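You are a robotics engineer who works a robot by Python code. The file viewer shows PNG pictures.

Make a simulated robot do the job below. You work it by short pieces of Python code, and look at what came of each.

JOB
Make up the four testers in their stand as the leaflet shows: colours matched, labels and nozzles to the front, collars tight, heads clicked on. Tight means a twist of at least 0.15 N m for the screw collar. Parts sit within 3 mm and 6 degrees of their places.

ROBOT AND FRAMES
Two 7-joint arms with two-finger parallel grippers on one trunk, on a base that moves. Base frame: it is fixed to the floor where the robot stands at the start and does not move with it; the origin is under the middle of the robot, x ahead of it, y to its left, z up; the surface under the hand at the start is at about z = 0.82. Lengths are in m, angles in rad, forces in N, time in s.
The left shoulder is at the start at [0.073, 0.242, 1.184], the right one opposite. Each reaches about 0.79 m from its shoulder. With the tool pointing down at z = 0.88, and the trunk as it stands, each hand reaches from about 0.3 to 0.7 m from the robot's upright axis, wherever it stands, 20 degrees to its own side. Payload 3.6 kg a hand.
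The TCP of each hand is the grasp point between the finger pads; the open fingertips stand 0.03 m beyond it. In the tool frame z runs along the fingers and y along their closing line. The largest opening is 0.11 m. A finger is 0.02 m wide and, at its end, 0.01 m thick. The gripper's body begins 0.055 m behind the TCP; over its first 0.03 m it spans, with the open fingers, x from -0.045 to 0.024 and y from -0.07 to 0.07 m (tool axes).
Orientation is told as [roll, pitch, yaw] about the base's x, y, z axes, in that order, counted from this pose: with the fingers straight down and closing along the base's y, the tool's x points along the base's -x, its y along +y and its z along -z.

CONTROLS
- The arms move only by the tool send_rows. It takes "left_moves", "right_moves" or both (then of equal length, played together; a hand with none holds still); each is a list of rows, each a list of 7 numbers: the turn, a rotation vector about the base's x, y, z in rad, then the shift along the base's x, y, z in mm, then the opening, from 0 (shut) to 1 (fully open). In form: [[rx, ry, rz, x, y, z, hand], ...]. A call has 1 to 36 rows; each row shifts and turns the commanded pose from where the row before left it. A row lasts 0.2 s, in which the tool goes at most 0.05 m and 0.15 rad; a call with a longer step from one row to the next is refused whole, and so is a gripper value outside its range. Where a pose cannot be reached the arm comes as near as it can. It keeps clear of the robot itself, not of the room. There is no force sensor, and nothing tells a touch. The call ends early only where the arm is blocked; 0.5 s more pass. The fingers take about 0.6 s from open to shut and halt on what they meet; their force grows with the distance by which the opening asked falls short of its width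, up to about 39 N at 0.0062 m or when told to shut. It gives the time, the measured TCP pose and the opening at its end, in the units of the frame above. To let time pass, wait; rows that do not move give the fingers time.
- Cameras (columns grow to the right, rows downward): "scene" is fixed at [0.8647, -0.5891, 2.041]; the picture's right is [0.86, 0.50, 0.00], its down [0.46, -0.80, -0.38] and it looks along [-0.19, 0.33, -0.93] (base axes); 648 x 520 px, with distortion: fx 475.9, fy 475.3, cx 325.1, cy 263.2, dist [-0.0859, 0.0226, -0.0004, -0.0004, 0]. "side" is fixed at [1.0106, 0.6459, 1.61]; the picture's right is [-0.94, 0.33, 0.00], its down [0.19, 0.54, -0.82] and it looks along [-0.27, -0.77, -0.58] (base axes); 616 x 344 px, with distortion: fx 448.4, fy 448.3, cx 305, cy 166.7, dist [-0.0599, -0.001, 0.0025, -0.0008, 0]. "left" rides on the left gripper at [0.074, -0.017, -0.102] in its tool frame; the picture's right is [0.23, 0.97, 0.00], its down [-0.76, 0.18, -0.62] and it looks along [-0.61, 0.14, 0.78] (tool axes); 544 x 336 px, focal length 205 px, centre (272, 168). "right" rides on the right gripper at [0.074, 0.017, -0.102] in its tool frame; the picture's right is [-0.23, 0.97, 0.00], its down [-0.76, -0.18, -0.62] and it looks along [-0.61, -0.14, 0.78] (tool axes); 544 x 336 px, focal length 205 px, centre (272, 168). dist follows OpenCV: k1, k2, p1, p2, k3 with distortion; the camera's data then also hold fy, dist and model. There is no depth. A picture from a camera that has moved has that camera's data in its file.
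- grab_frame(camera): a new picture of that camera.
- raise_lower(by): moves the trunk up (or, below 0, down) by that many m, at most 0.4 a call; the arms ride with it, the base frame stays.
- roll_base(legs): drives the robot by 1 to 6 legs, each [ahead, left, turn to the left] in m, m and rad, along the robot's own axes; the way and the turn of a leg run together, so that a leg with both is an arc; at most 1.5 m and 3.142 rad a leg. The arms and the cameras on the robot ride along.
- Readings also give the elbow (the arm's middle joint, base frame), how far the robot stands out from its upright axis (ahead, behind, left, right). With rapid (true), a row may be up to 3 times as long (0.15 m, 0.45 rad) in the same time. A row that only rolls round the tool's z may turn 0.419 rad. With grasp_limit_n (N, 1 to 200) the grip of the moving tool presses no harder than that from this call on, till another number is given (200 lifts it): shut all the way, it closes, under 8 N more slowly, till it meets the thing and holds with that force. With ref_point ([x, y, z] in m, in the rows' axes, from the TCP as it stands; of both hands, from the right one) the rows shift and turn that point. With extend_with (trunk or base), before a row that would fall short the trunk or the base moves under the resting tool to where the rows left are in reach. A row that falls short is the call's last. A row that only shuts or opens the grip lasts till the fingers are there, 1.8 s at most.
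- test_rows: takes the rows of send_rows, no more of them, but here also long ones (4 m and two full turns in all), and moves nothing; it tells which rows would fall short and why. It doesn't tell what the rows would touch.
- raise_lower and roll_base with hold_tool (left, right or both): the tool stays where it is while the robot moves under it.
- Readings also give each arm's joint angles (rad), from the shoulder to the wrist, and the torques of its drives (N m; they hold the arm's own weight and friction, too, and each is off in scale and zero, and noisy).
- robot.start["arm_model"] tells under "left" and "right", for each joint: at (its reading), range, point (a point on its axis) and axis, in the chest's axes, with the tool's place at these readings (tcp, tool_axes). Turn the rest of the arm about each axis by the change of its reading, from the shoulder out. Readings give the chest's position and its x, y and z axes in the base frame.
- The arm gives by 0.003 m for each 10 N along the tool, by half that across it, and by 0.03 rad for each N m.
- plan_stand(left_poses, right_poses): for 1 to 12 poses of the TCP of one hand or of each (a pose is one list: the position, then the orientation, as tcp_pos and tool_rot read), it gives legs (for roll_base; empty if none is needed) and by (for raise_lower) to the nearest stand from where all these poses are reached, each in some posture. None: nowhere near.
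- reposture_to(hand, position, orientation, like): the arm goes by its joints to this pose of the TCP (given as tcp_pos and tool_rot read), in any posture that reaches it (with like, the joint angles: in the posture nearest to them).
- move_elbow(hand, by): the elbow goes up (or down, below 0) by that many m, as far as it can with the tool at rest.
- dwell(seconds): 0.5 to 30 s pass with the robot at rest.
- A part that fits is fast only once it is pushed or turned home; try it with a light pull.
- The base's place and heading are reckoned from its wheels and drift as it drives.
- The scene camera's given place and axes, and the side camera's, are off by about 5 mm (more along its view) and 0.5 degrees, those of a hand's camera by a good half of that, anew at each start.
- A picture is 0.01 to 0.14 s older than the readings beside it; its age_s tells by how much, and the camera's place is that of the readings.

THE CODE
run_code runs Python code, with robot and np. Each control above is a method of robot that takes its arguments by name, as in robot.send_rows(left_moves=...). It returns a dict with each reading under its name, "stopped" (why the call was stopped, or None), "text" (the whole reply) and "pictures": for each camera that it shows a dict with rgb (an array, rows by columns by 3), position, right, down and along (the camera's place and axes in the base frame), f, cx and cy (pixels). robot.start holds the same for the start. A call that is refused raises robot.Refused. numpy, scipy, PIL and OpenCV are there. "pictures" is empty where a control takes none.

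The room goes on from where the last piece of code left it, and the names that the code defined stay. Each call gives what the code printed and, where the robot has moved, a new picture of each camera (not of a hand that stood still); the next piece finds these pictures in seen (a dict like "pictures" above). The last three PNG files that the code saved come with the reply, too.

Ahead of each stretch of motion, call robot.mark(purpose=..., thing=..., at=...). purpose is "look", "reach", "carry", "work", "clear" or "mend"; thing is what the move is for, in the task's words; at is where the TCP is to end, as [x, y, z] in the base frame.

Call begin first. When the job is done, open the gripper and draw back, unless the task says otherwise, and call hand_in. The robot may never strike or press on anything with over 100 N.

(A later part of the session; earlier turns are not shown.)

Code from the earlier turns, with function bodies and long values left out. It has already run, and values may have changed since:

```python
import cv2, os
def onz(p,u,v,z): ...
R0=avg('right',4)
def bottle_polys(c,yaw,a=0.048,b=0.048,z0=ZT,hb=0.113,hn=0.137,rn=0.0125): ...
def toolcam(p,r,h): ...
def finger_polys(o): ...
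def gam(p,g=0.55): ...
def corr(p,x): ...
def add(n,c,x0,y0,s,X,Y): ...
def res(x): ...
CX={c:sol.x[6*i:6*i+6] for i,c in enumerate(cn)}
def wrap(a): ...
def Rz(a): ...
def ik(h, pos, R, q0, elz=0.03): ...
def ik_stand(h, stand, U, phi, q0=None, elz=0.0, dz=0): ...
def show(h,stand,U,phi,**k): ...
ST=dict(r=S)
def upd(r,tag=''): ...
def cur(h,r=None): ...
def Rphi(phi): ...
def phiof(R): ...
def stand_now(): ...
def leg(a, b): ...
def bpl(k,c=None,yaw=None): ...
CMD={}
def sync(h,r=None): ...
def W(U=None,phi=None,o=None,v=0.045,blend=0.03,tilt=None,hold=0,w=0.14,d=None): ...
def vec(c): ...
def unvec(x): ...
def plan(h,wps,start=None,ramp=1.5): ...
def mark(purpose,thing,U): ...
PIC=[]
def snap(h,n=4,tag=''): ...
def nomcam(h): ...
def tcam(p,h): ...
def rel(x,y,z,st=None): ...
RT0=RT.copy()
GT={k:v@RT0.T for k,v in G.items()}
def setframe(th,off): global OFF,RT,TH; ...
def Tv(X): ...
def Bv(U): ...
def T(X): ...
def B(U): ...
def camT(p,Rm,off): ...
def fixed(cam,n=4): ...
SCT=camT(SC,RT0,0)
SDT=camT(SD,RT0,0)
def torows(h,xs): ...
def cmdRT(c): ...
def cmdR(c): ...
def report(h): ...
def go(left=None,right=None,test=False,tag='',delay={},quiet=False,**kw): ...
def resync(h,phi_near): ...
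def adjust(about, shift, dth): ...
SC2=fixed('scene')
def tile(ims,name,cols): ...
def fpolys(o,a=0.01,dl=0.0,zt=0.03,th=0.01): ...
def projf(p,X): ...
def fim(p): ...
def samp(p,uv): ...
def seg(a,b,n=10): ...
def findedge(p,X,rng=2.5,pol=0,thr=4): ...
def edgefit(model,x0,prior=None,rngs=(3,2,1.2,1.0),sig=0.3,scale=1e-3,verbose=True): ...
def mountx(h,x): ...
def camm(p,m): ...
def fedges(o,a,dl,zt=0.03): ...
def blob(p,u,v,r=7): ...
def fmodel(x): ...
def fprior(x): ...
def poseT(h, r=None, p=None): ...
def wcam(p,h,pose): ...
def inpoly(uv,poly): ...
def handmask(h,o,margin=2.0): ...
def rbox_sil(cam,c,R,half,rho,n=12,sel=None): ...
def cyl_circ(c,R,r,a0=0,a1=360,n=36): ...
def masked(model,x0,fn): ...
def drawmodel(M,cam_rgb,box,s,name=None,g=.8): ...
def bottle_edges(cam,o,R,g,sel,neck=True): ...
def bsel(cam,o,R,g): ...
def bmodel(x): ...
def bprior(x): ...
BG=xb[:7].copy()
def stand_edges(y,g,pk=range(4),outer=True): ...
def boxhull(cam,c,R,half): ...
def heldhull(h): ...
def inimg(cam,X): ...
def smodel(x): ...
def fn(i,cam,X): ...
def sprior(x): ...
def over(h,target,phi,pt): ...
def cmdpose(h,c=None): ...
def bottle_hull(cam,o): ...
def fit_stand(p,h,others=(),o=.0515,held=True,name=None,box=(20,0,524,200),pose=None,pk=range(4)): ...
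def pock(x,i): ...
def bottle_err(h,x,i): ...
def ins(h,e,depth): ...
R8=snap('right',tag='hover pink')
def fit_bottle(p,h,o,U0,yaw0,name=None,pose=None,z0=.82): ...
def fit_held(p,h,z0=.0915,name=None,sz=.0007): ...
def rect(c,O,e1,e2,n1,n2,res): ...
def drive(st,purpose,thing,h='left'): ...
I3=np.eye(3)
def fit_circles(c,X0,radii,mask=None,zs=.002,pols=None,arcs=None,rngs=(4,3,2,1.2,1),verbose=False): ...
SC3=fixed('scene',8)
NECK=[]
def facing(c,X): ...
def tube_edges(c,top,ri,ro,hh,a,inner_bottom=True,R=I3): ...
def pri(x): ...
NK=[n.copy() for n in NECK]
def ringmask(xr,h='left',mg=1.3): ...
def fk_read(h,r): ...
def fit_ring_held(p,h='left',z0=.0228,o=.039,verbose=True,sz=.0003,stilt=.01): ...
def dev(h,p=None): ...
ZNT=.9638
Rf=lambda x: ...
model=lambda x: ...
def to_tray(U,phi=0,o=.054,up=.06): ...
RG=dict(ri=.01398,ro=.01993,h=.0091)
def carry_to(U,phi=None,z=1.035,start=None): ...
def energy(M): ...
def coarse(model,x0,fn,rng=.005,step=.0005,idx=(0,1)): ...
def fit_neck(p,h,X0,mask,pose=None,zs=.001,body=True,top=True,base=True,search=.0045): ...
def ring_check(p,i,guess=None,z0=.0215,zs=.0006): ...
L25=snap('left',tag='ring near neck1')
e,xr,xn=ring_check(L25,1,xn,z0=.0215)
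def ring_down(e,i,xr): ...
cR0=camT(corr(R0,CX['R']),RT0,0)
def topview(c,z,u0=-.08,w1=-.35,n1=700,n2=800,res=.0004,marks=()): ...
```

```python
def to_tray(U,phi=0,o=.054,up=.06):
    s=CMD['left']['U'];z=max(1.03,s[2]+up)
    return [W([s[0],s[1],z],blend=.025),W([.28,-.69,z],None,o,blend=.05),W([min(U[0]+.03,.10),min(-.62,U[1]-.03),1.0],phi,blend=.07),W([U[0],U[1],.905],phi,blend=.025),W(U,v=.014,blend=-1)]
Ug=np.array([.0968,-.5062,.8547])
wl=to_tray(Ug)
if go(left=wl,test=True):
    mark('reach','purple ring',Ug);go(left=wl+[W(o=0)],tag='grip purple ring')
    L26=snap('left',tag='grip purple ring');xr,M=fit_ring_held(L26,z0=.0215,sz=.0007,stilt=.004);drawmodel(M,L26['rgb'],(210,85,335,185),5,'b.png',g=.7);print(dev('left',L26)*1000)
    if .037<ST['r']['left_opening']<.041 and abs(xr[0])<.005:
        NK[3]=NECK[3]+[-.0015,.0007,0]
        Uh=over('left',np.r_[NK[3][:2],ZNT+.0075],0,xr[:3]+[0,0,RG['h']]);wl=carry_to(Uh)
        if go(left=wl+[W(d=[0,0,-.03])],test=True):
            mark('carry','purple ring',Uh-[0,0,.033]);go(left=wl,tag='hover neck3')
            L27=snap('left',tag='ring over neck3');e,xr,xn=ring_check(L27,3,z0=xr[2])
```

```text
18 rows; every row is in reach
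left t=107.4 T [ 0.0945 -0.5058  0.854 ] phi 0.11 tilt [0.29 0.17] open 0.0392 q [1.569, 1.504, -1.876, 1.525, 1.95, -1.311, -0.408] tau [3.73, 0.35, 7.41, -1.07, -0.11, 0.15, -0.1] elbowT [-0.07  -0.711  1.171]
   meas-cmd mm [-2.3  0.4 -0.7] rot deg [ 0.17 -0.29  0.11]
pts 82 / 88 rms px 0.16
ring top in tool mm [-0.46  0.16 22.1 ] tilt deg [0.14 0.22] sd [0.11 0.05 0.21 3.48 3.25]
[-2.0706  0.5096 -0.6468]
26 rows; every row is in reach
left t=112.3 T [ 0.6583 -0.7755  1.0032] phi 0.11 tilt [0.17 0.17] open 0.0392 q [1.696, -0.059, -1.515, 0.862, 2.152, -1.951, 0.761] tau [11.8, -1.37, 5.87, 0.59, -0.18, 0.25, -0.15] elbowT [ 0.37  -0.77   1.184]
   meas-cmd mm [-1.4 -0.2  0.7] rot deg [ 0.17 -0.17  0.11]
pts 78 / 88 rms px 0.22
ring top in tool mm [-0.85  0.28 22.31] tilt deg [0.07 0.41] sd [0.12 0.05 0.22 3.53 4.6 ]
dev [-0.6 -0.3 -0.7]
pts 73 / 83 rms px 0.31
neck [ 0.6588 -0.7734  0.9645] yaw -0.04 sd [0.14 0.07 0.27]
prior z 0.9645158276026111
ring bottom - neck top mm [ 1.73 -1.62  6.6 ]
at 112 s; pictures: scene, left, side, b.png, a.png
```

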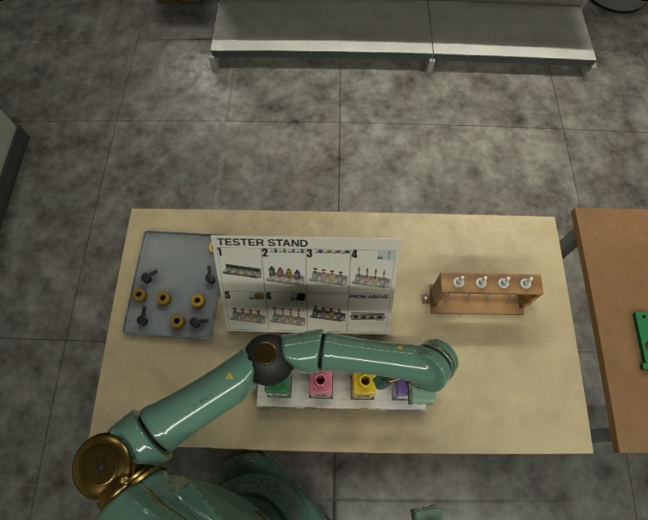

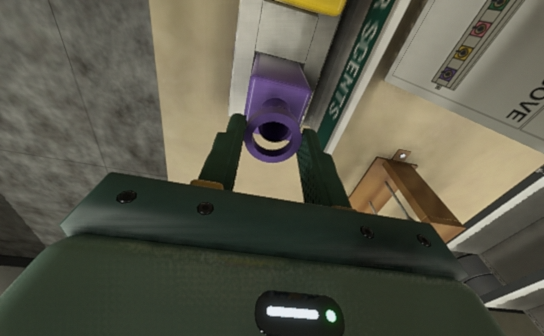

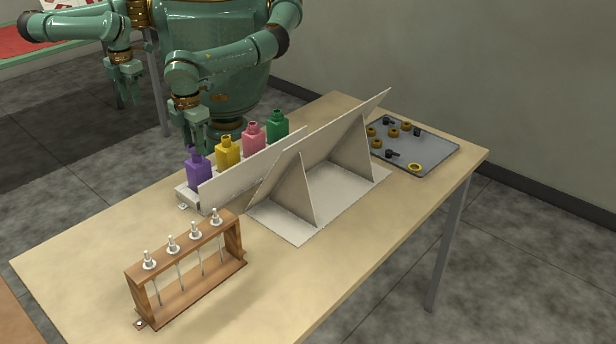

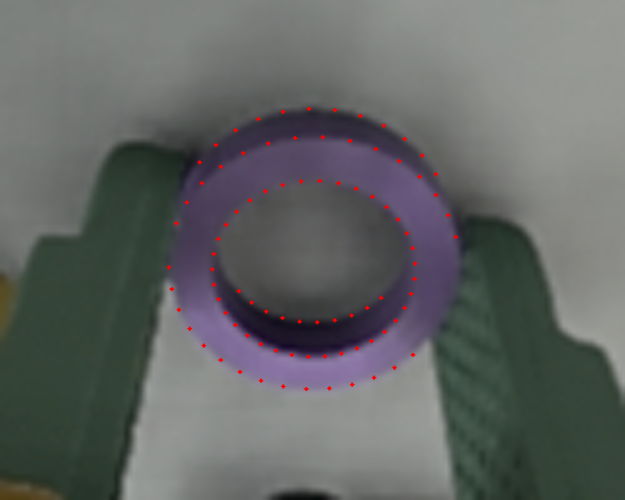

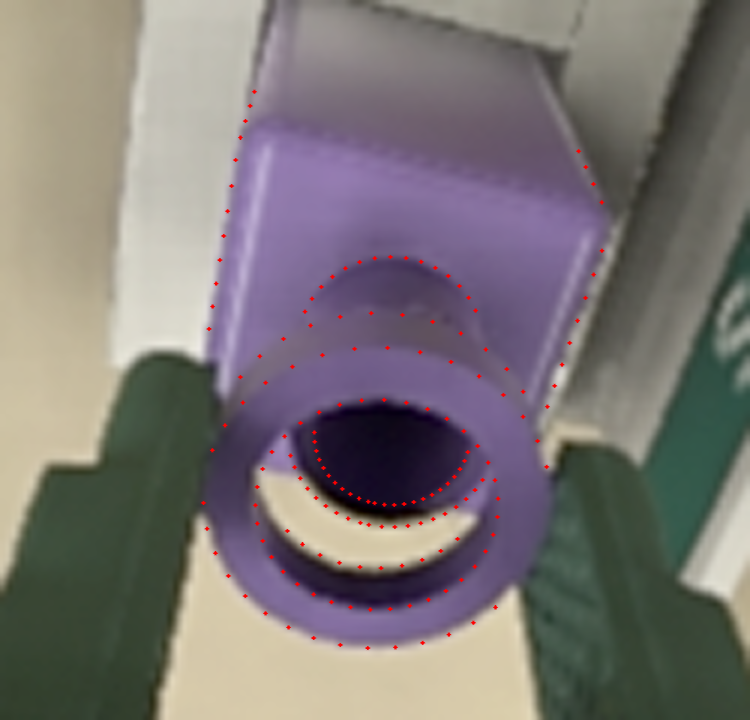

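```python
go(left=[W(d=[-.0018,.0015,-.0038],v=.004,hold=1)],tag='ring near')
L28=snap('left',tag='ring near neck3');e,xr,xn=ring_check(L28,3,xn,z0=.0219)
```

```text
left t=113.3 T [ 0.6578 -0.7723  0.9979] phi 0.11 tilt [0.17 0.17] open 0.0392 q [1.688, -0.051, -1.515, 0.867, 2.142, -1.944, 0.754] tau [11.78, -1.64, 6.06, 0.46, -0.19, 0.23, -0.08] elbowT [ 0.37  -0.765  1.183]
   meas-cmd mm [-0.1  1.5 -0.8] rot deg [ 0.17 -0.17  0.11]
pts 81 / 88 rms px 0.21
ring top in tool mm [-0.74  0.28 22.15] tilt deg [0.13 0.51] sd [0.11 0.05 0.21 3.52 4.57]
dev [-0.6  1.1 -0.8]
pts 77 / 87 rms px 0.27
neck [ 0.6588 -0.7741  0.9642] yaw -0.03 sd [0.14 0.06 0.26]
prior z 0.96461440925808
ring bottom - neck top mm [-0.18  0.61  3.25]
at 113 s; pictures: scene, left, side, a.png
```

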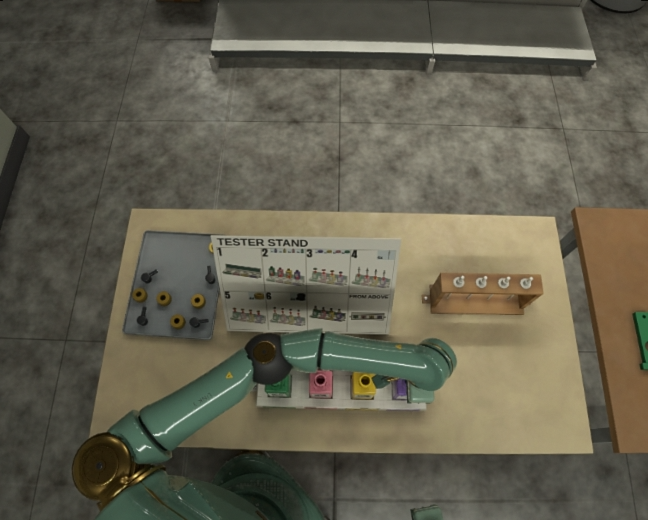

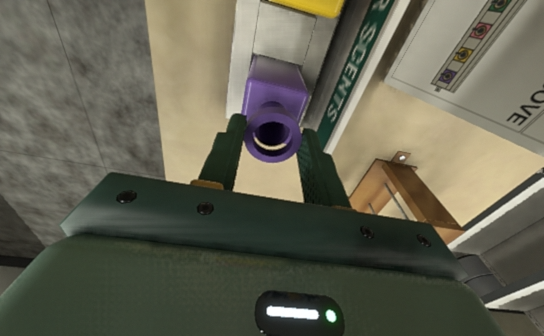

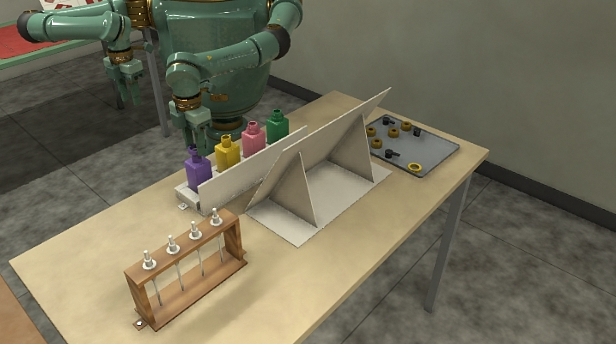

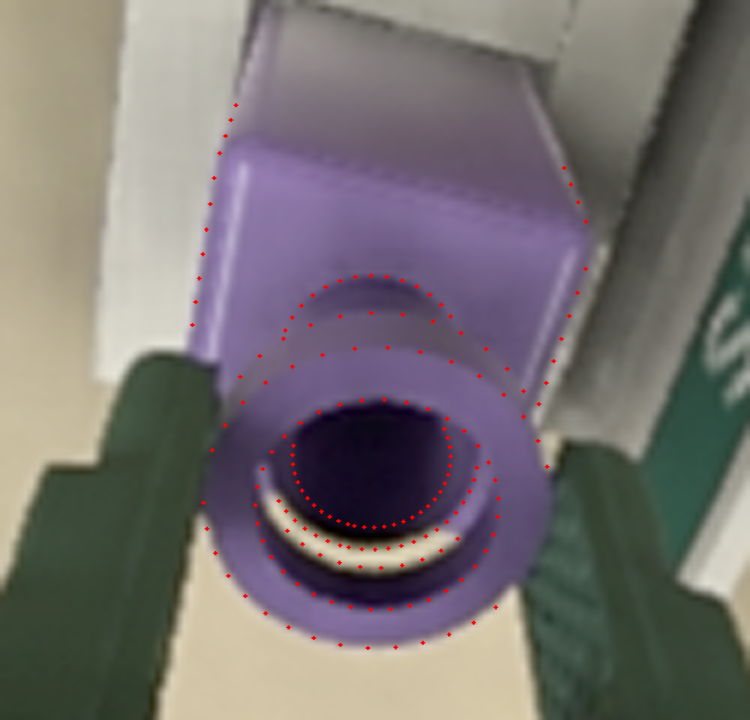

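```python
ring_down(np.array([.0001,.0005,e[2]]),3,xr)
```

```text
left t=114.8 T [ 0.6581 -0.7743  0.9896] phi 0.11 tilt [0.17 0.17] open 0.0392 q [1.674, -0.051, -1.518, 0.871, 2.122, -1.927, 0.749] tau [12.16, -1.0, 6.0, 0.42, -0.12, 0.13, -0.08] elbowT [ 0.367 -0.767  1.177]
   meas-cmd mm [ 0.3 -0.  -0.8] rot deg [ 0.17 -0.17  0.11]
pts 80 / 88 rms px 0.20
ring top in tool mm [-0.46  0.25 21.88] tilt deg [0.16 1.17] sd [0.11 0.05 0.21 3.59 5.25]
dev [-0.156   0.4298 -0.8726]
left t=116.3 T [ 0.6568 -0.7749  0.97  ] phi 0.11 tilt [0.17 0.29] open 0.0538 q [1.637, -0.049, -1.525, 0.874, 2.08, -1.89, 0.733] tau [11.84, -1.81, 6.01, 0.4, -0.14, 0.18, -0.12] elbowT [ 0.364 -0.767  1.166]
   meas-cmd mm [-1.  -0.6  0.1] rot deg [ 0.29 -0.17  0.11]
at 116 s; pictures: scene, left, side, a.png
```

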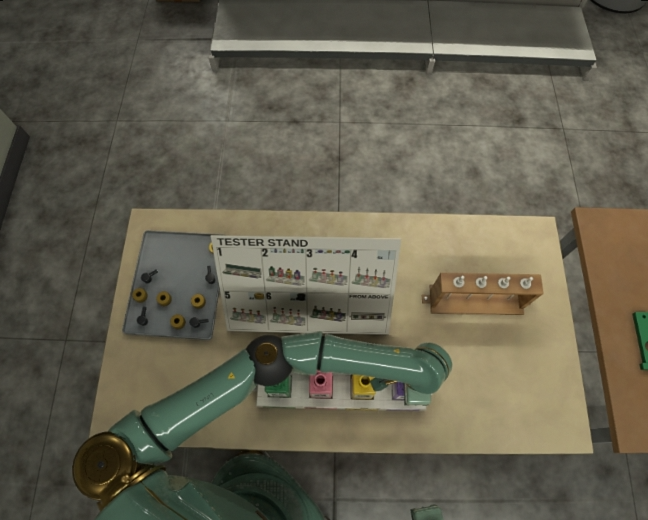

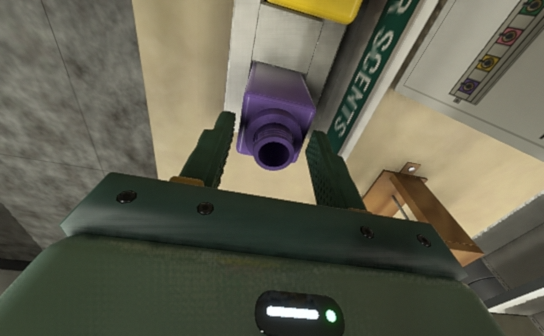

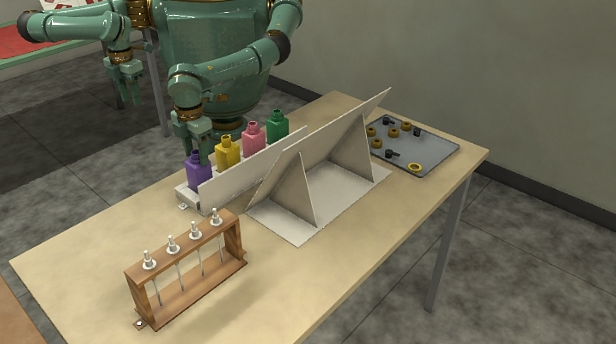

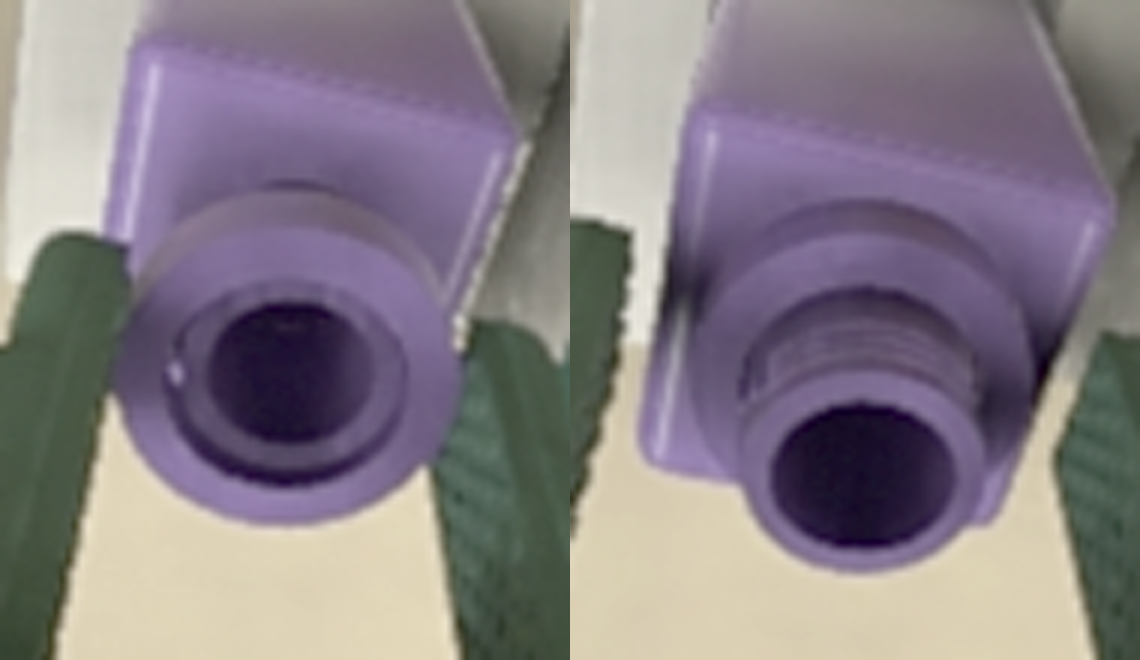

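```python
SC4=fixed('scene',8);SD4=fixed('side',6)
def parts_scene(S_):
    out={}
    for k in('collar_a','collar_b','collar_c','collar_d'):
        best=None
        x,_=None,None
        model=lambda x:[(S_,cyl_circ(x[:3],I3,.0074,0,350,24))]
        x=coarse(model,GT[k].copy(),lambda i,c,X:np.ones(len(X),bool),.012,.001)
        x,_=fit_circles(S_,x,[.0074],zs=1e-5,rngs=(1,1));out[k]=x
    return out
a=parts_scene(SCT);b=parts_scene(SC4)
for k in a: print(k,a[k],(b[k]-a[k])*1000)
tile([cv2.resize(gam(p,.7)['rgb'][225:345,115:228],None,fx=6,fy=6,interpolation=cv2.INTER_CUBIC) for p in(SC3,SC2,SC4)][1:],'a.png',2)
```

```text
collar_a [ 0.0367 -0.5596  0.8422] [-0.4173  5.65   -0.    ]
collar_b [ 0.1297 -0.564   0.8422] [-0.3744  5.6871 -0.    ]
collar_c [ 0.0828 -0.6215  0.8422] [-0.6201  5.369   0.    ]
collar_d [-0.0305 -0.5525  0.8421] [-0.7549  6.5149  0.    ]
at 116 s; pictures: a.png
```

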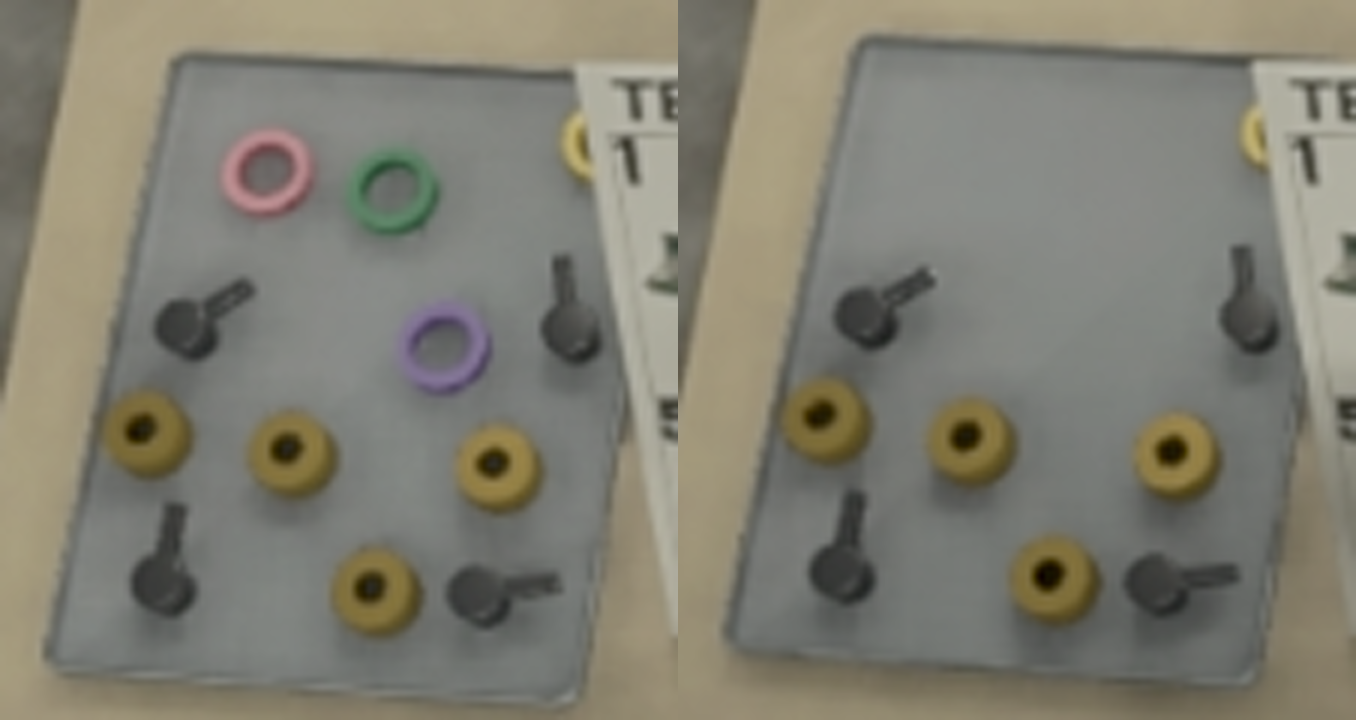

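```python
GT.update(b)
for k in('headA','headB','headC','headD','ring_yellow'): GT[k]=GT[k]+[-.0005,.0057,0]
Uy=np.r_[GT['ring_yellow'][:2]+[.001,0],.870]
s=CMD['left']['U']
wl=[W([s[0],s[1],1.035],blend=.025),W([.28,-.69,1.035],None,.047,blend=.05),W([.09,-.62,1.0],blend=.07),W([.10,-.44,.925],blend=.04),W([Uy[0],Uy[1],.892],blend=.012),W(Uy,v=.008,hold=1)]
if go(left=wl+[W(d=[0,0,-.015])],test=True):
    mark('reach','yellow ring',Uy-[0,0,.014]);go(left=wl,tag='hover yellow ring')
    L29=snap('left',tag='hover yellow ring');print(dev('left',L29)*1000)
    xr,M=fit_ring_held(L29,z0=.036,o=.047,sz=.002,stilt=.004);drawmodel(M,L29['rgb'],(210,75,350,195),8,'a.png',g=.7)
```

```text
27 rows; every row is in reach
left t=121.6 T [ 0.1594 -0.3977  0.8704] phi 0.06 tilt [0.17 0.46] open 0.0468 q [1.473, 1.061, -1.67, 0.794, 2.142, -1.494, -0.646] tau [8.02, 2.99, 5.08, -1.36, -0.2, 0.25, -0.08] elbowT [ 0.055 -0.659  1.147]
   meas-cmd mm [-1.4 -0.2  0.4] rot deg [ 0.46 -0.17  0.06]
[-1.8972  0.0166  0.1006]
pts 93 / 94 rms px 0.18
ring top in tool mm [-1.05 -0.84 37.29] tilt deg [0.08 0.21] sd [0.12 0.05 0.25 3.56 3.37]
at 122 s; pictures: scene, left, side, a.png
```

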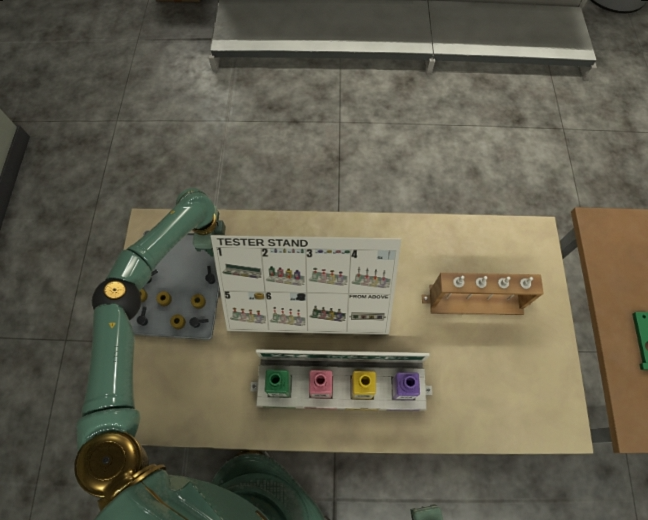

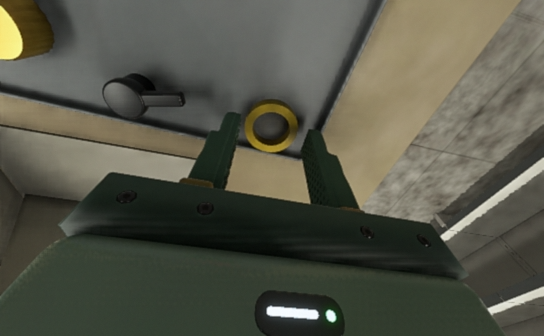

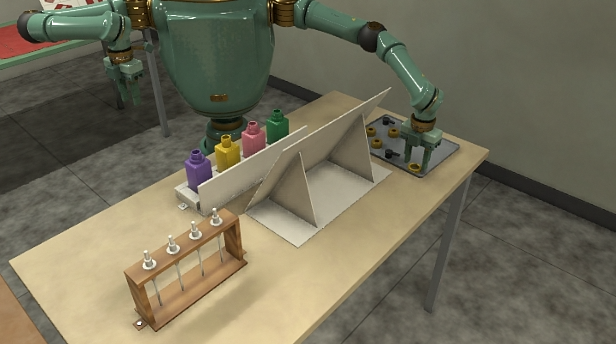

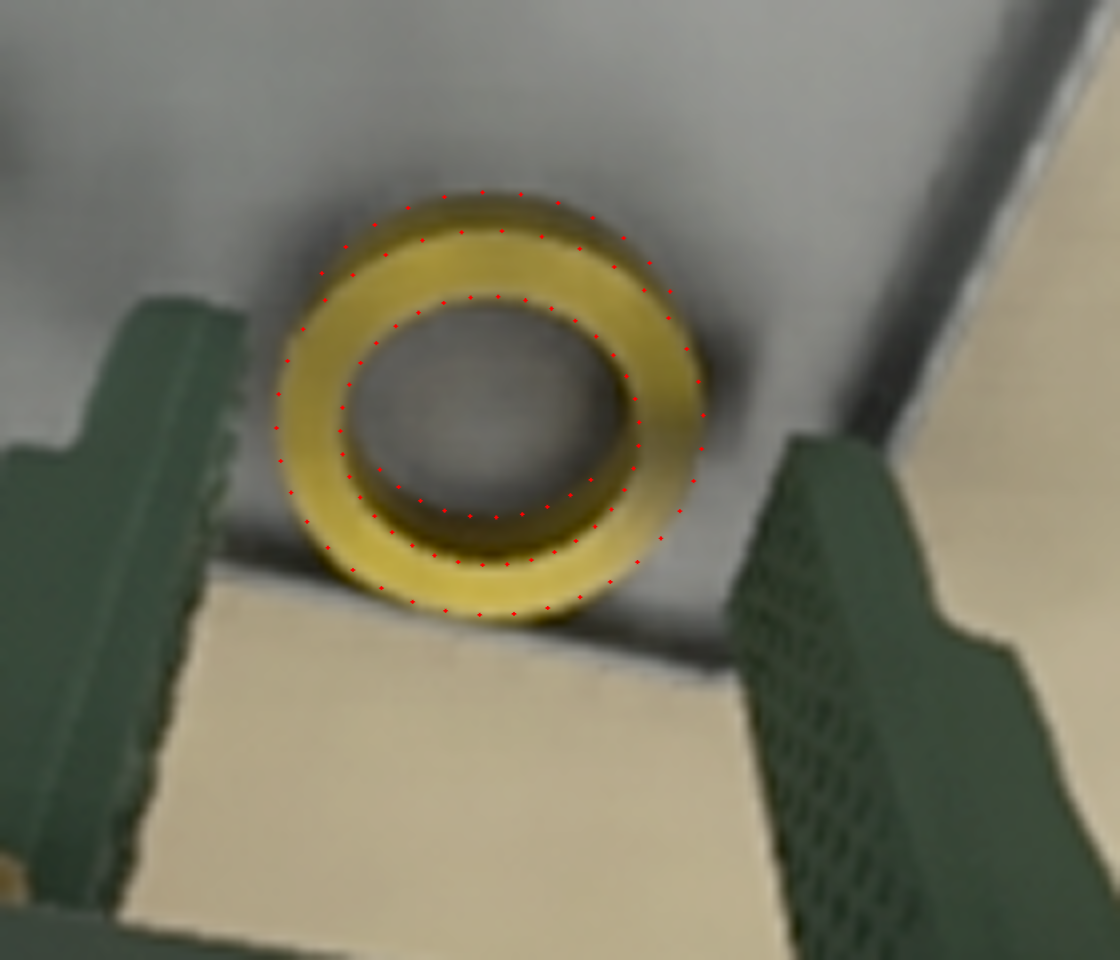

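```python
c=tcam(L29,'left')
rim=[onz(c,210+u/8,75+v/8,.0418) for u,v in((893,425),(985,250))];print(rim)
ry=rim[0][1]
mid=(ry+(xr[1]+RG['ro']))/2;sh=mid-(.0237+.005);print('gap',ry-(xr[1]+RG['ro']),'shift',sh)
mark('reach','yellow ring',CMD['left']['U']+[.001,sh,-.0135])
go(left=[W(d=[.0006,sh*.7,-.007],v=.004,blend=.002),W(d=[.0002,sh*.3-.0005,-.0063],v=.004,blend=-1)],tag='down yellow ring')
p=snap('left',tag='at yellow ring',n=2);dv=dev('left',p);print(dv*1000)
if dv[2]<.0015:
    go(left=[W(o=0)],tag='grip yellow ring')
    L30=snap('left',tag='grip yellow ring');xr,M=fit_ring_held(L30,z0=.0238,sz=.0007,stilt=.01);drawmodel(M,L30['rgb'],(210,85,335,185),6,'a.png',g=.7)
```

```text
[array([0.0068, 0.0371, 0.0418]), array([0.025 , 0.0386, 0.0418])]
gap 0.017988179176361058 shift -0.0006112670714139672
left t=122.9 T [ 0.1603 -0.3973  0.8555] phi 0.06 tilt [0.17 0.46] open 0.0468 q [1.438, 1.042, -1.663, 0.768, 2.136, -1.461, -0.668] tau [8.1, 2.82, 4.87, -1.22, -0.22, 0.19, -0.07] elbowT [ 0.059 -0.655  1.135]
   meas-cmd mm [-1.3  1.3 -1.2] rot deg [ 0.46 -0.17  0.06]
[-1.5462  0.8011 -1.1372]
left t=124.3 T [ 0.1607 -0.397   0.8561] phi 0.06 tilt [0.06 0.46] open 0.0393 q [1.438, 1.035, -1.662, 0.757, 2.138, -1.464, -0.67] tau [7.86, 2.41, 4.62, -1.02, -0.15, 0.25, -0.12] elbowT [ 0.06  -0.656  1.134]
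   meas-cmd mm [-0.9  1.7 -0.6] rot deg [ 0.46 -0.06  0.06]
pts 81 / 88 rms px 0.19
ring top in tool mm [ 0.36  0.13 23.66] tilt deg [0.1 0.5] sd [0.13 0.05 0.26 3.54 5.04]
at 124 s; pictures: scene, left, side, a.png
```

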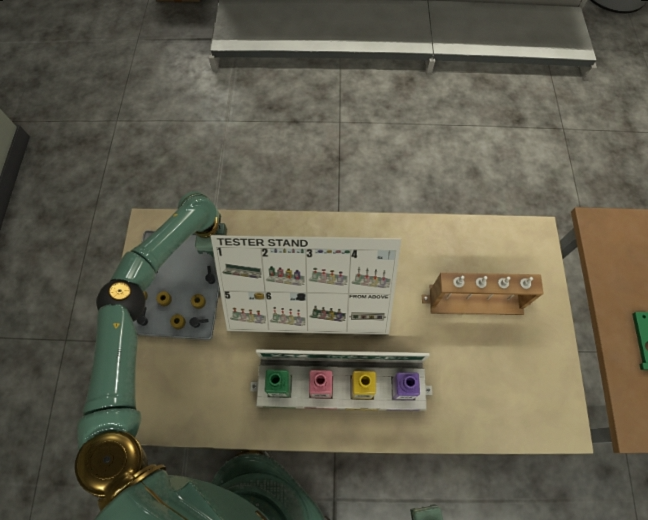

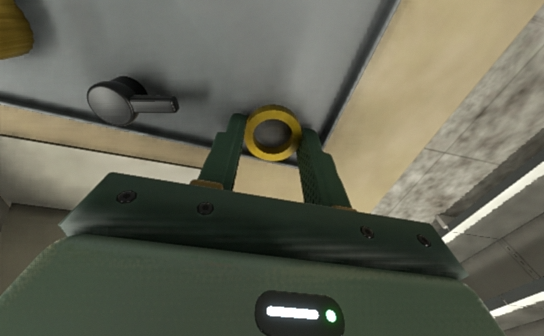

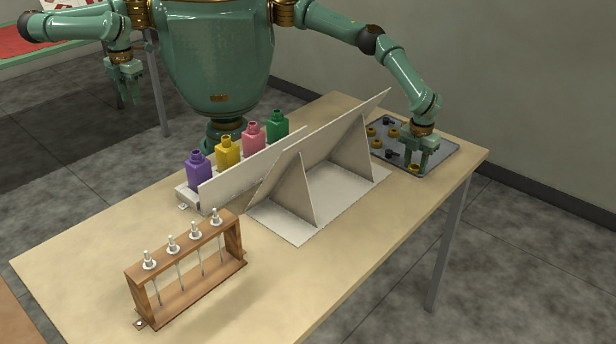

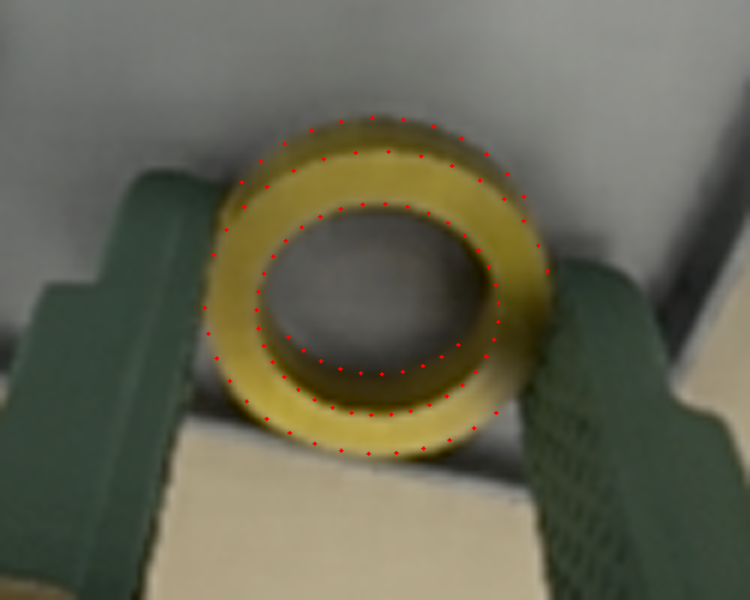

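```python
NK[2]=NECK[2]+[-.0026,.0013,0]
Uh=over('left',np.r_[NK[2][:2],ZNT+.0055],0,xr[:3]+[0,0,RG['h']]);s=CMD['left']['U']
wl=[W([s[0],s[1],.89],blend=.015),W([.10,-.44,.925],blend=.04),W([.09,-.62,1.0],blend=.07),W([.28,-.69,1.035],blend=.05),W([Uh[0],Uh[1],1.035],blend=.012),W(Uh,v=.008,hold=1)]
if go(left=wl,test=True):
    mark('carry','yellow ring',Uh-[0,0,.031]);go(left=wl,tag='hover neck2')
    L31=snap('left',tag='ring over neck2');e,xr,xn=ring_check(L31,2,z0=xr[2])
```

```text
24 rows; every row is in reach
left t=129.4 T [ 0.5583 -0.7735  1.0004] phi -0.06 tilt [0.17 0.34] open 0.0393 q [1.717, 0.326, -1.55, 1.522, 2.192, -1.939, 1.028] tau [10.94, -0.84, 8.44, 0.16, -0.17, 0.18, -0.12] elbowT [ 0.281 -0.69   1.186]
   meas-cmd mm [-0.9  0.1 -1.7] rot deg [ 0.34 -0.17 -0.06]
pts 80 / 88 rms px 0.22
ring top in tool mm [ 0.31  0.11 23.44] tilt deg [0.13 0.57] sd [0.11 0.05 0.21 3.56 4.54]
dev [-1.1  0.3 -1.5]
pts 72 / 89 rms px 0.22
neck [ 0.5597 -0.7731  0.9657] yaw 1.19 sd [0.14 0.06 0.26]
prior z 0.9653245879018373
ring bottom - neck top mm [-0.82 -0.42  3.86]
at 129 s; pictures: scene, left, side, a.png
```

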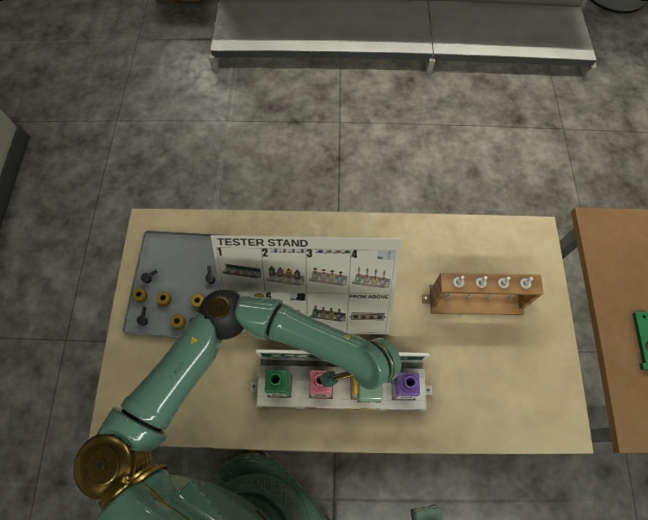

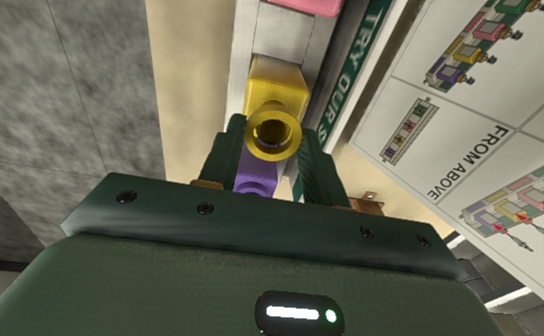

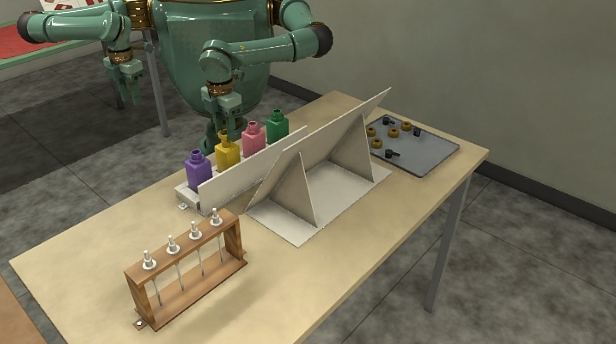

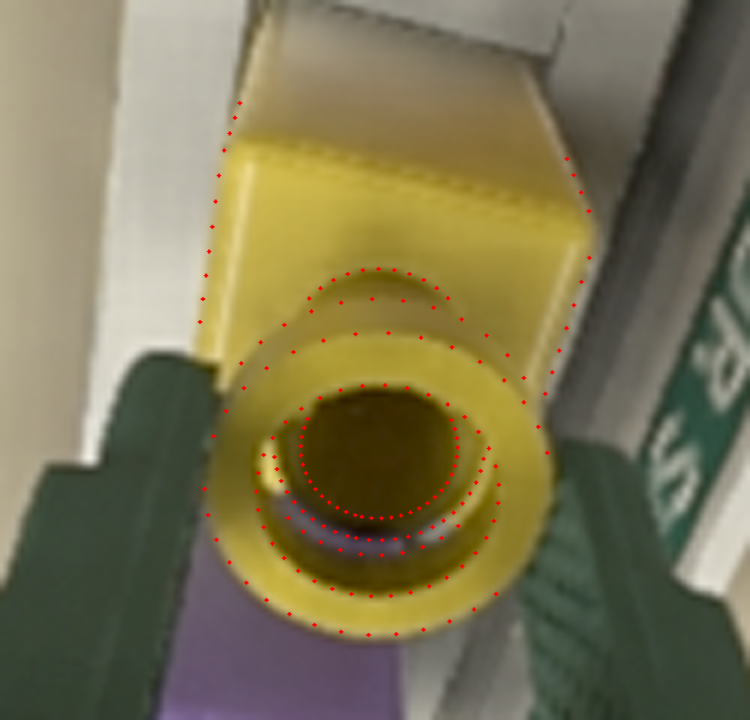

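```python
ring_down(np.array([-.0007,-.0004,e[2]+.0003]),2,xr)
```

```text
left t=130.7 T [ 0.5605 -0.7713  0.9924] phi 0.11 tilt [0.17 0.46] open 0.0393 q [1.7, 0.319, -1.552, 1.511, 2.169, -1.929, 1.018] tau [10.81, -1.5, 8.26, 0.21, -0.17, 0.19, -0.1] elbowT [ 0.281 -0.695  1.179]
   meas-cmd mm [ 0.6  1.9 -0.5] rot deg [ 0.46 -0.17  0.11]
pts 79 / 88 rms px 0.26
ring top in tool mm [ 0.39  0.11 23.38] tilt deg [ 0.03 -0.43] sd [0.11 0.05 0.21 3.64 6.51]
dev [ 0.3558  1.1096 -0.4635]
left t=132.2 T [ 0.5605 -0.7727  0.9719] phi -0.00 tilt [0.17 0.23] open 0.0539 q [1.656, 0.319, -1.559, 1.51, 2.117, -1.897, 1.0] tau [10.93, -2.01, 8.47, -0.24, -0.09, 0.13, -0.14] elbowT [ 0.282 -0.692  1.167]
   meas-cmd mm [ 0.6  0.6 -0.5] rot deg [ 0.23 -0.17 -0.  ]
at 132 s; pictures: scene, left, side, a.png
```

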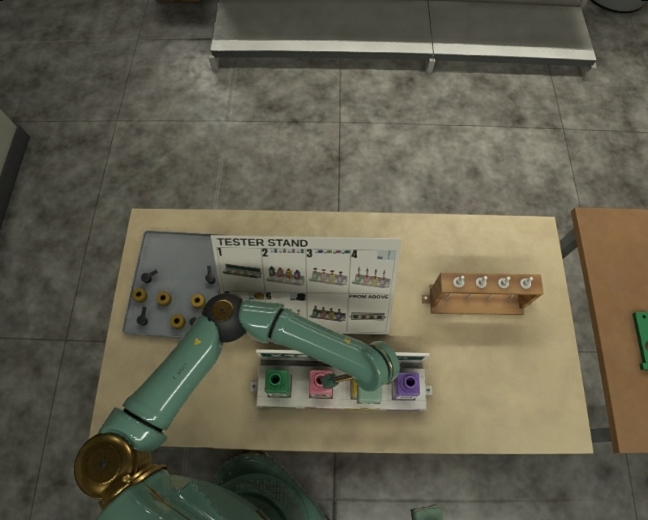

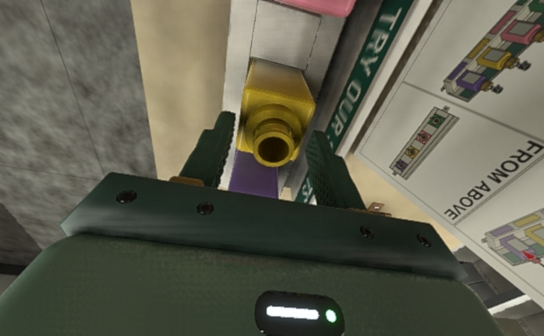

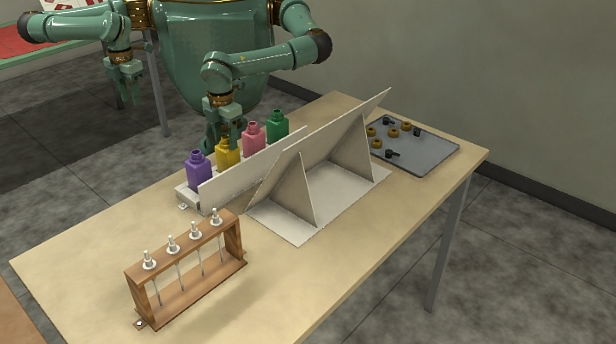

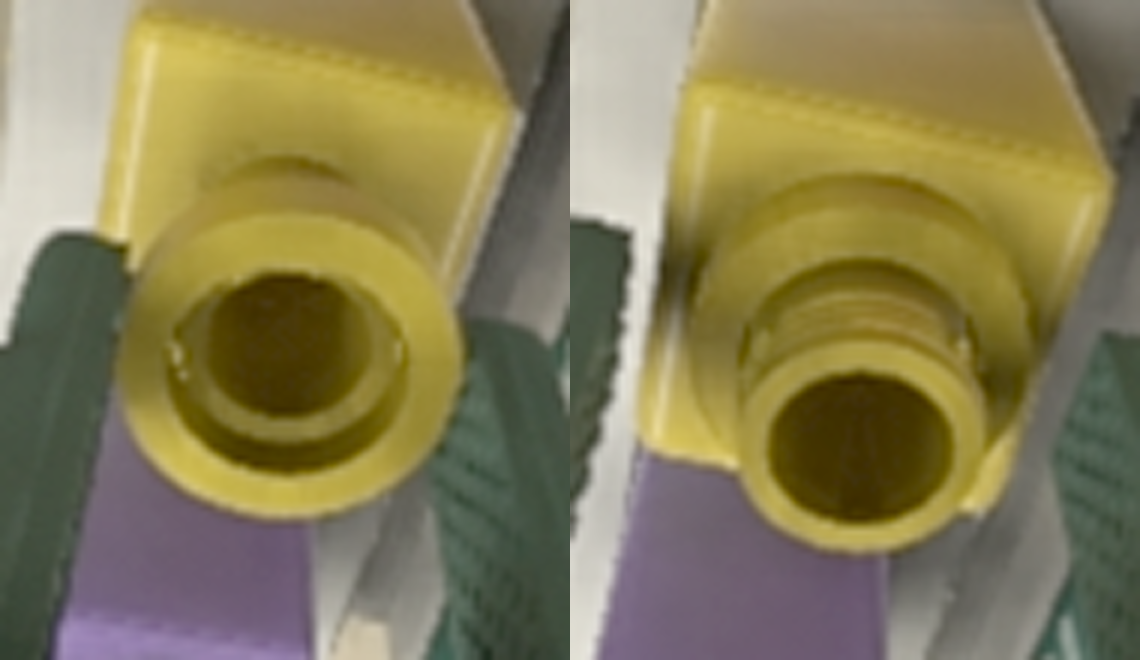

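```python
def vview(c,X,z0=.82,z1=1.0,wd=.05,res=.00018):
    d=np.array(X)-c['position'];d[2]=0;d/=np.linalg.norm(d);e1=np.array([d[1],-d[0],0])
    n1=int(wd/res);n2=int((z1-z0)/res);im=rect(c,np.array([X[0],X[1],z1])-e1*wd/2,e1,np.array([0,0,-1.]),n1,n2,res).copy()
    for z in np.arange(z0,z1,.01): y=int((z1-z)/res);cv2.line(im,(0,y),(14,y),(255,0,0),1);cv2.putText(im,'%.2f'%z,(16,y+4),0,.4,(255,0,0),1)
    for a in(-.01,0,.01): x=int((a+wd/2)/res);cv2.line(im,(x,0),(x,14),(255,0,0),1)
    return im
tile([vview(SD4,GT['pump%d'%i]) for i in(1,2,3,4)]+[vview(wcam(R8,'right',cmdpose('right',PIC[[e['tag'] for e in PIC].index('hover pink')]['cmd'])),GT['pump1'])],'a.png',5)
P2=(0.598,-1.20,110);qR=np.array(ST['r']['right_joint angles'])
for U in([.957,-.533,.988],[.957,-.533,1.135],[.791,-.533,1.135],[.66,-.775,1.135],[.36,-.775,1.135],[.36,-.775,1.0]): show('right',P2,U,0,q0=qR,elz=.05)
```

```text
right [0.957, -0.533, 0.988] 0 err 0.0 q [ 2.17  1.1  -2.34  1.12 -1.7   1.59 -1.79] elbow [ 1.    -0.813  1.236]
right [0.957, -0.533, 1.135] 0 err 0.0 q [ 2.04  1.09 -1.58  0.98 -2.51  2.4  -2.25] elbow [ 0.992 -0.807  1.238]
right [0.791, -0.533, 1.135] 0 err 0.0 q [ 1.95  0.87 -1.48  1.15 -2.45  2.39 -1.83] elbow [ 0.933 -0.77   1.238]
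right [0.66, -0.775, 1.135] 0 err 0.0 q [ 1.93  0.88 -1.31  2.15 -2.09  2.34 -0.76] elbow [ 0.936 -0.772  1.238]
right [0.36, -0.775, 1.135] 0 err 0.0 q [ 1.87 -0.12 -1.28  1.14 -2.45  2.39 -0.85] elbow [ 0.636 -0.788  1.238]
right [0.36, -0.775, 1.0] 0 err 0.0 q [ 1.91 -0.08 -1.82  1.26 -1.8   1.65 -0.42] elbow [ 0.646 -0.781  1.237]
at 132 s; pictures: a.png
```

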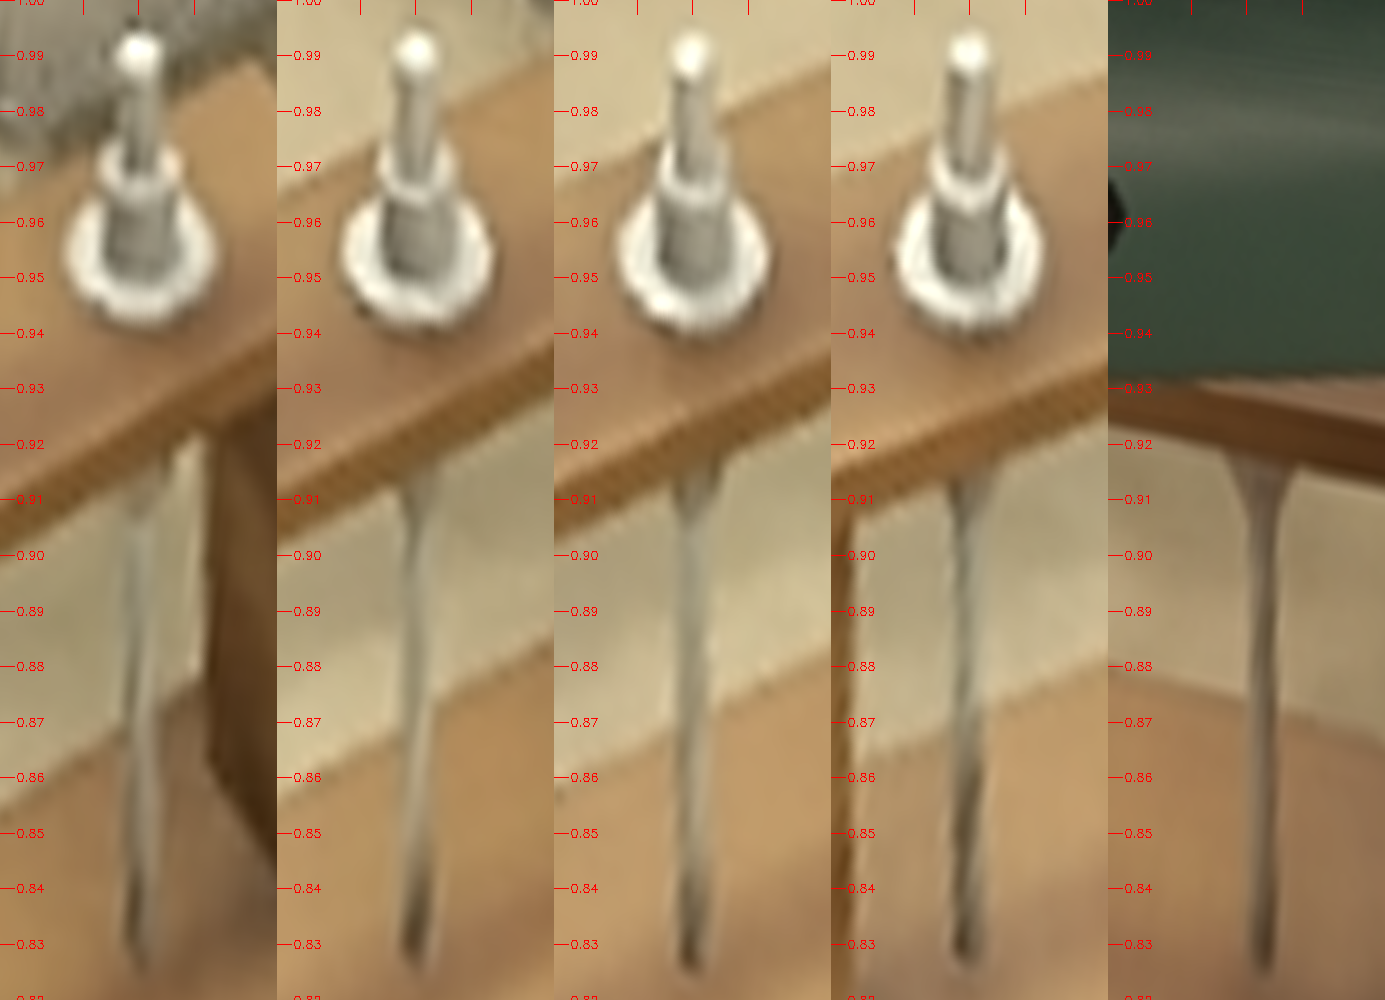

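```python
s=CMD['left']['U'];Uk=rel(.38,.30,1.05)
mark('clear','yellow ring',Uk)
go(left=[W([s[0],s[1],1.035],blend=.025),W(Uk,None,.05)],tag='park left')
L32=snap('left',tag='park left')
drive(P2,'reach','pumps',h='right')
R33=snap('right',tag='at P2');L33=snap('left',tag='at P2')
```

```text
left t=134.4 T [ 0.2901 -0.6984  1.05  ] phi -0.23 tilt [0.17 0.34] open 0.0497 q [1.845, 1.239, -1.511, 2.243, 2.41, -2.075, 0.911] tau [5.58, -3.22, 6.98, -1.06, -0.11, 0.15, -0.07] elbowT [ 0.003 -0.667  1.2  ]
   meas-cmd mm [0.7 0.3 0. ] rot deg [ 0.34 -0.17 -0.23]
137.8 [  0.6032  -1.2057 110.4077]
left t=137.8 T [ 0.1933 -0.9532  1.0489] phi 64.46 tilt [-0.26  0.25] open 0.0497 q [1.845, 1.239, -1.513, 2.241, 2.409, -2.075, 0.911] tau [5.42, -2.97, 6.96, -1.37, -0.11, 0.14, -0.07] elbowT [ 0.042 -1.201  1.2  ]
right t=137.8 T [ 0.6879 -0.7789  1.0388] phi 74.94 tilt [ 0.04 -0.07] open 0.0397 q [1.826, 1.011, -1.522, 2.292, -2.103, 2.009, -1.902] tau [10.62, -0.4, 5.83, -1.1, 0.11, -0.02, -0.08] elbowT [ 0.973 -0.791  1.207]
at 138 s; pictures: scene, right, left, side
```

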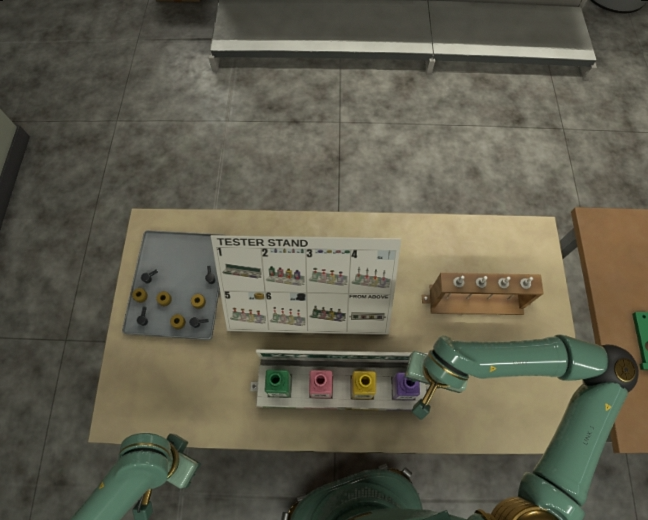

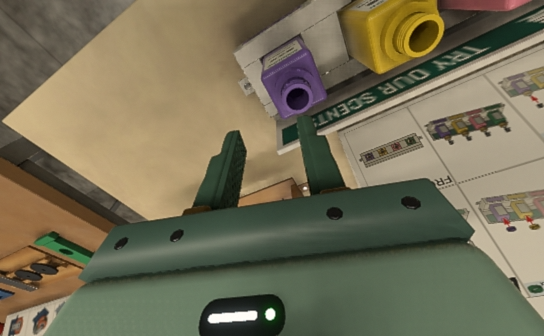

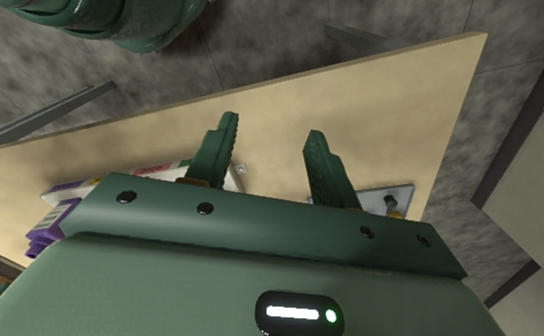

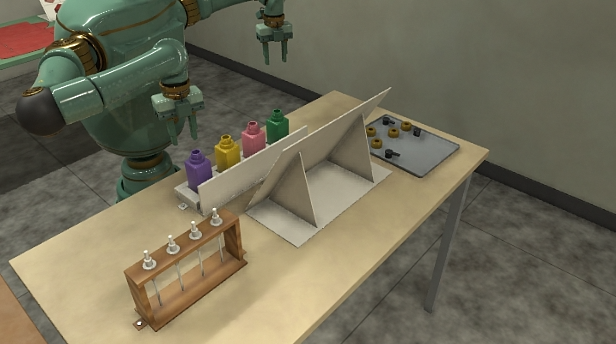

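```python
SC5=fixed('scene',8)
for i in range(3):
    x,M=fit_circles(SC5,NECK[i],[.0097],zs=1e-5,rngs=(1.5,1,1));print(i,x,(x-NECK[i])*1000);NECK[i]=x
cr=wcam(R33,'right',cmdpose('right'));print(dev('right',R33)*1000);Ms=[];got={}
for i,uv in((3,(297.5,98.5)),(2,(425,35.5))):
    g=onz(cr,*uv,.965);x,M=fit_circles(cr,g,BG[5:7],zs=.001,verbose=True);print(i,x,(x-NECK[i])*1000);Ms+=M;got[i]=x
drawmodel(Ms,R33['rgb'],(230,0,460,130),5,'a.png')
U1=np.r_[GT['pump1'][:2],1.03]
go(right=[W([.72,-.68,1.05],50,.034,blend=.04),W(U1+[0,-.02,.015],0,blend=.015),W(U1),W(d=[0,0,-.042]),W(d=[0,0,.15]),W([.72,-.68,1.14]),W([.40,-.72,1.14]),W([.36,-.774,1.14]),W(d=[0,0,-.14])],test=True)
go(right=[W([.957,-.533,1.03],0),W(d=[0,0,-.042]),W(d=[0,0,.15]),W([.72,-.68,1.14]),W([.66,-.774,1.14]),W(d=[0,0,-.14])],test=True)
```

```text
0 [ 0.361  -0.7762  0.9655] [ 0.4604 -2.7041 -0.    ]
1 [ 0.4616 -0.7751  0.9655] [-0.147   0.1381 -0.    ]
2 [ 0.5614 -0.7748  0.9655] [-0.0354  0.0188 -0.    ]
[-0.6864 -0.3038 -0.5755]
pts 69 / 72 rms px 0.17
3 [ 0.6625 -0.7768  0.9657] [ 0.8119 -0.9621  0.1533]
pts 72 / 72 rms px 0.11
2 [ 0.5644 -0.7767  0.9673] [ 3.0609 -1.9155  1.7997]
30 rows; every row is in reach
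26 rows; every row is in reach
at 138 s; pictures: scene, side, a.png
```

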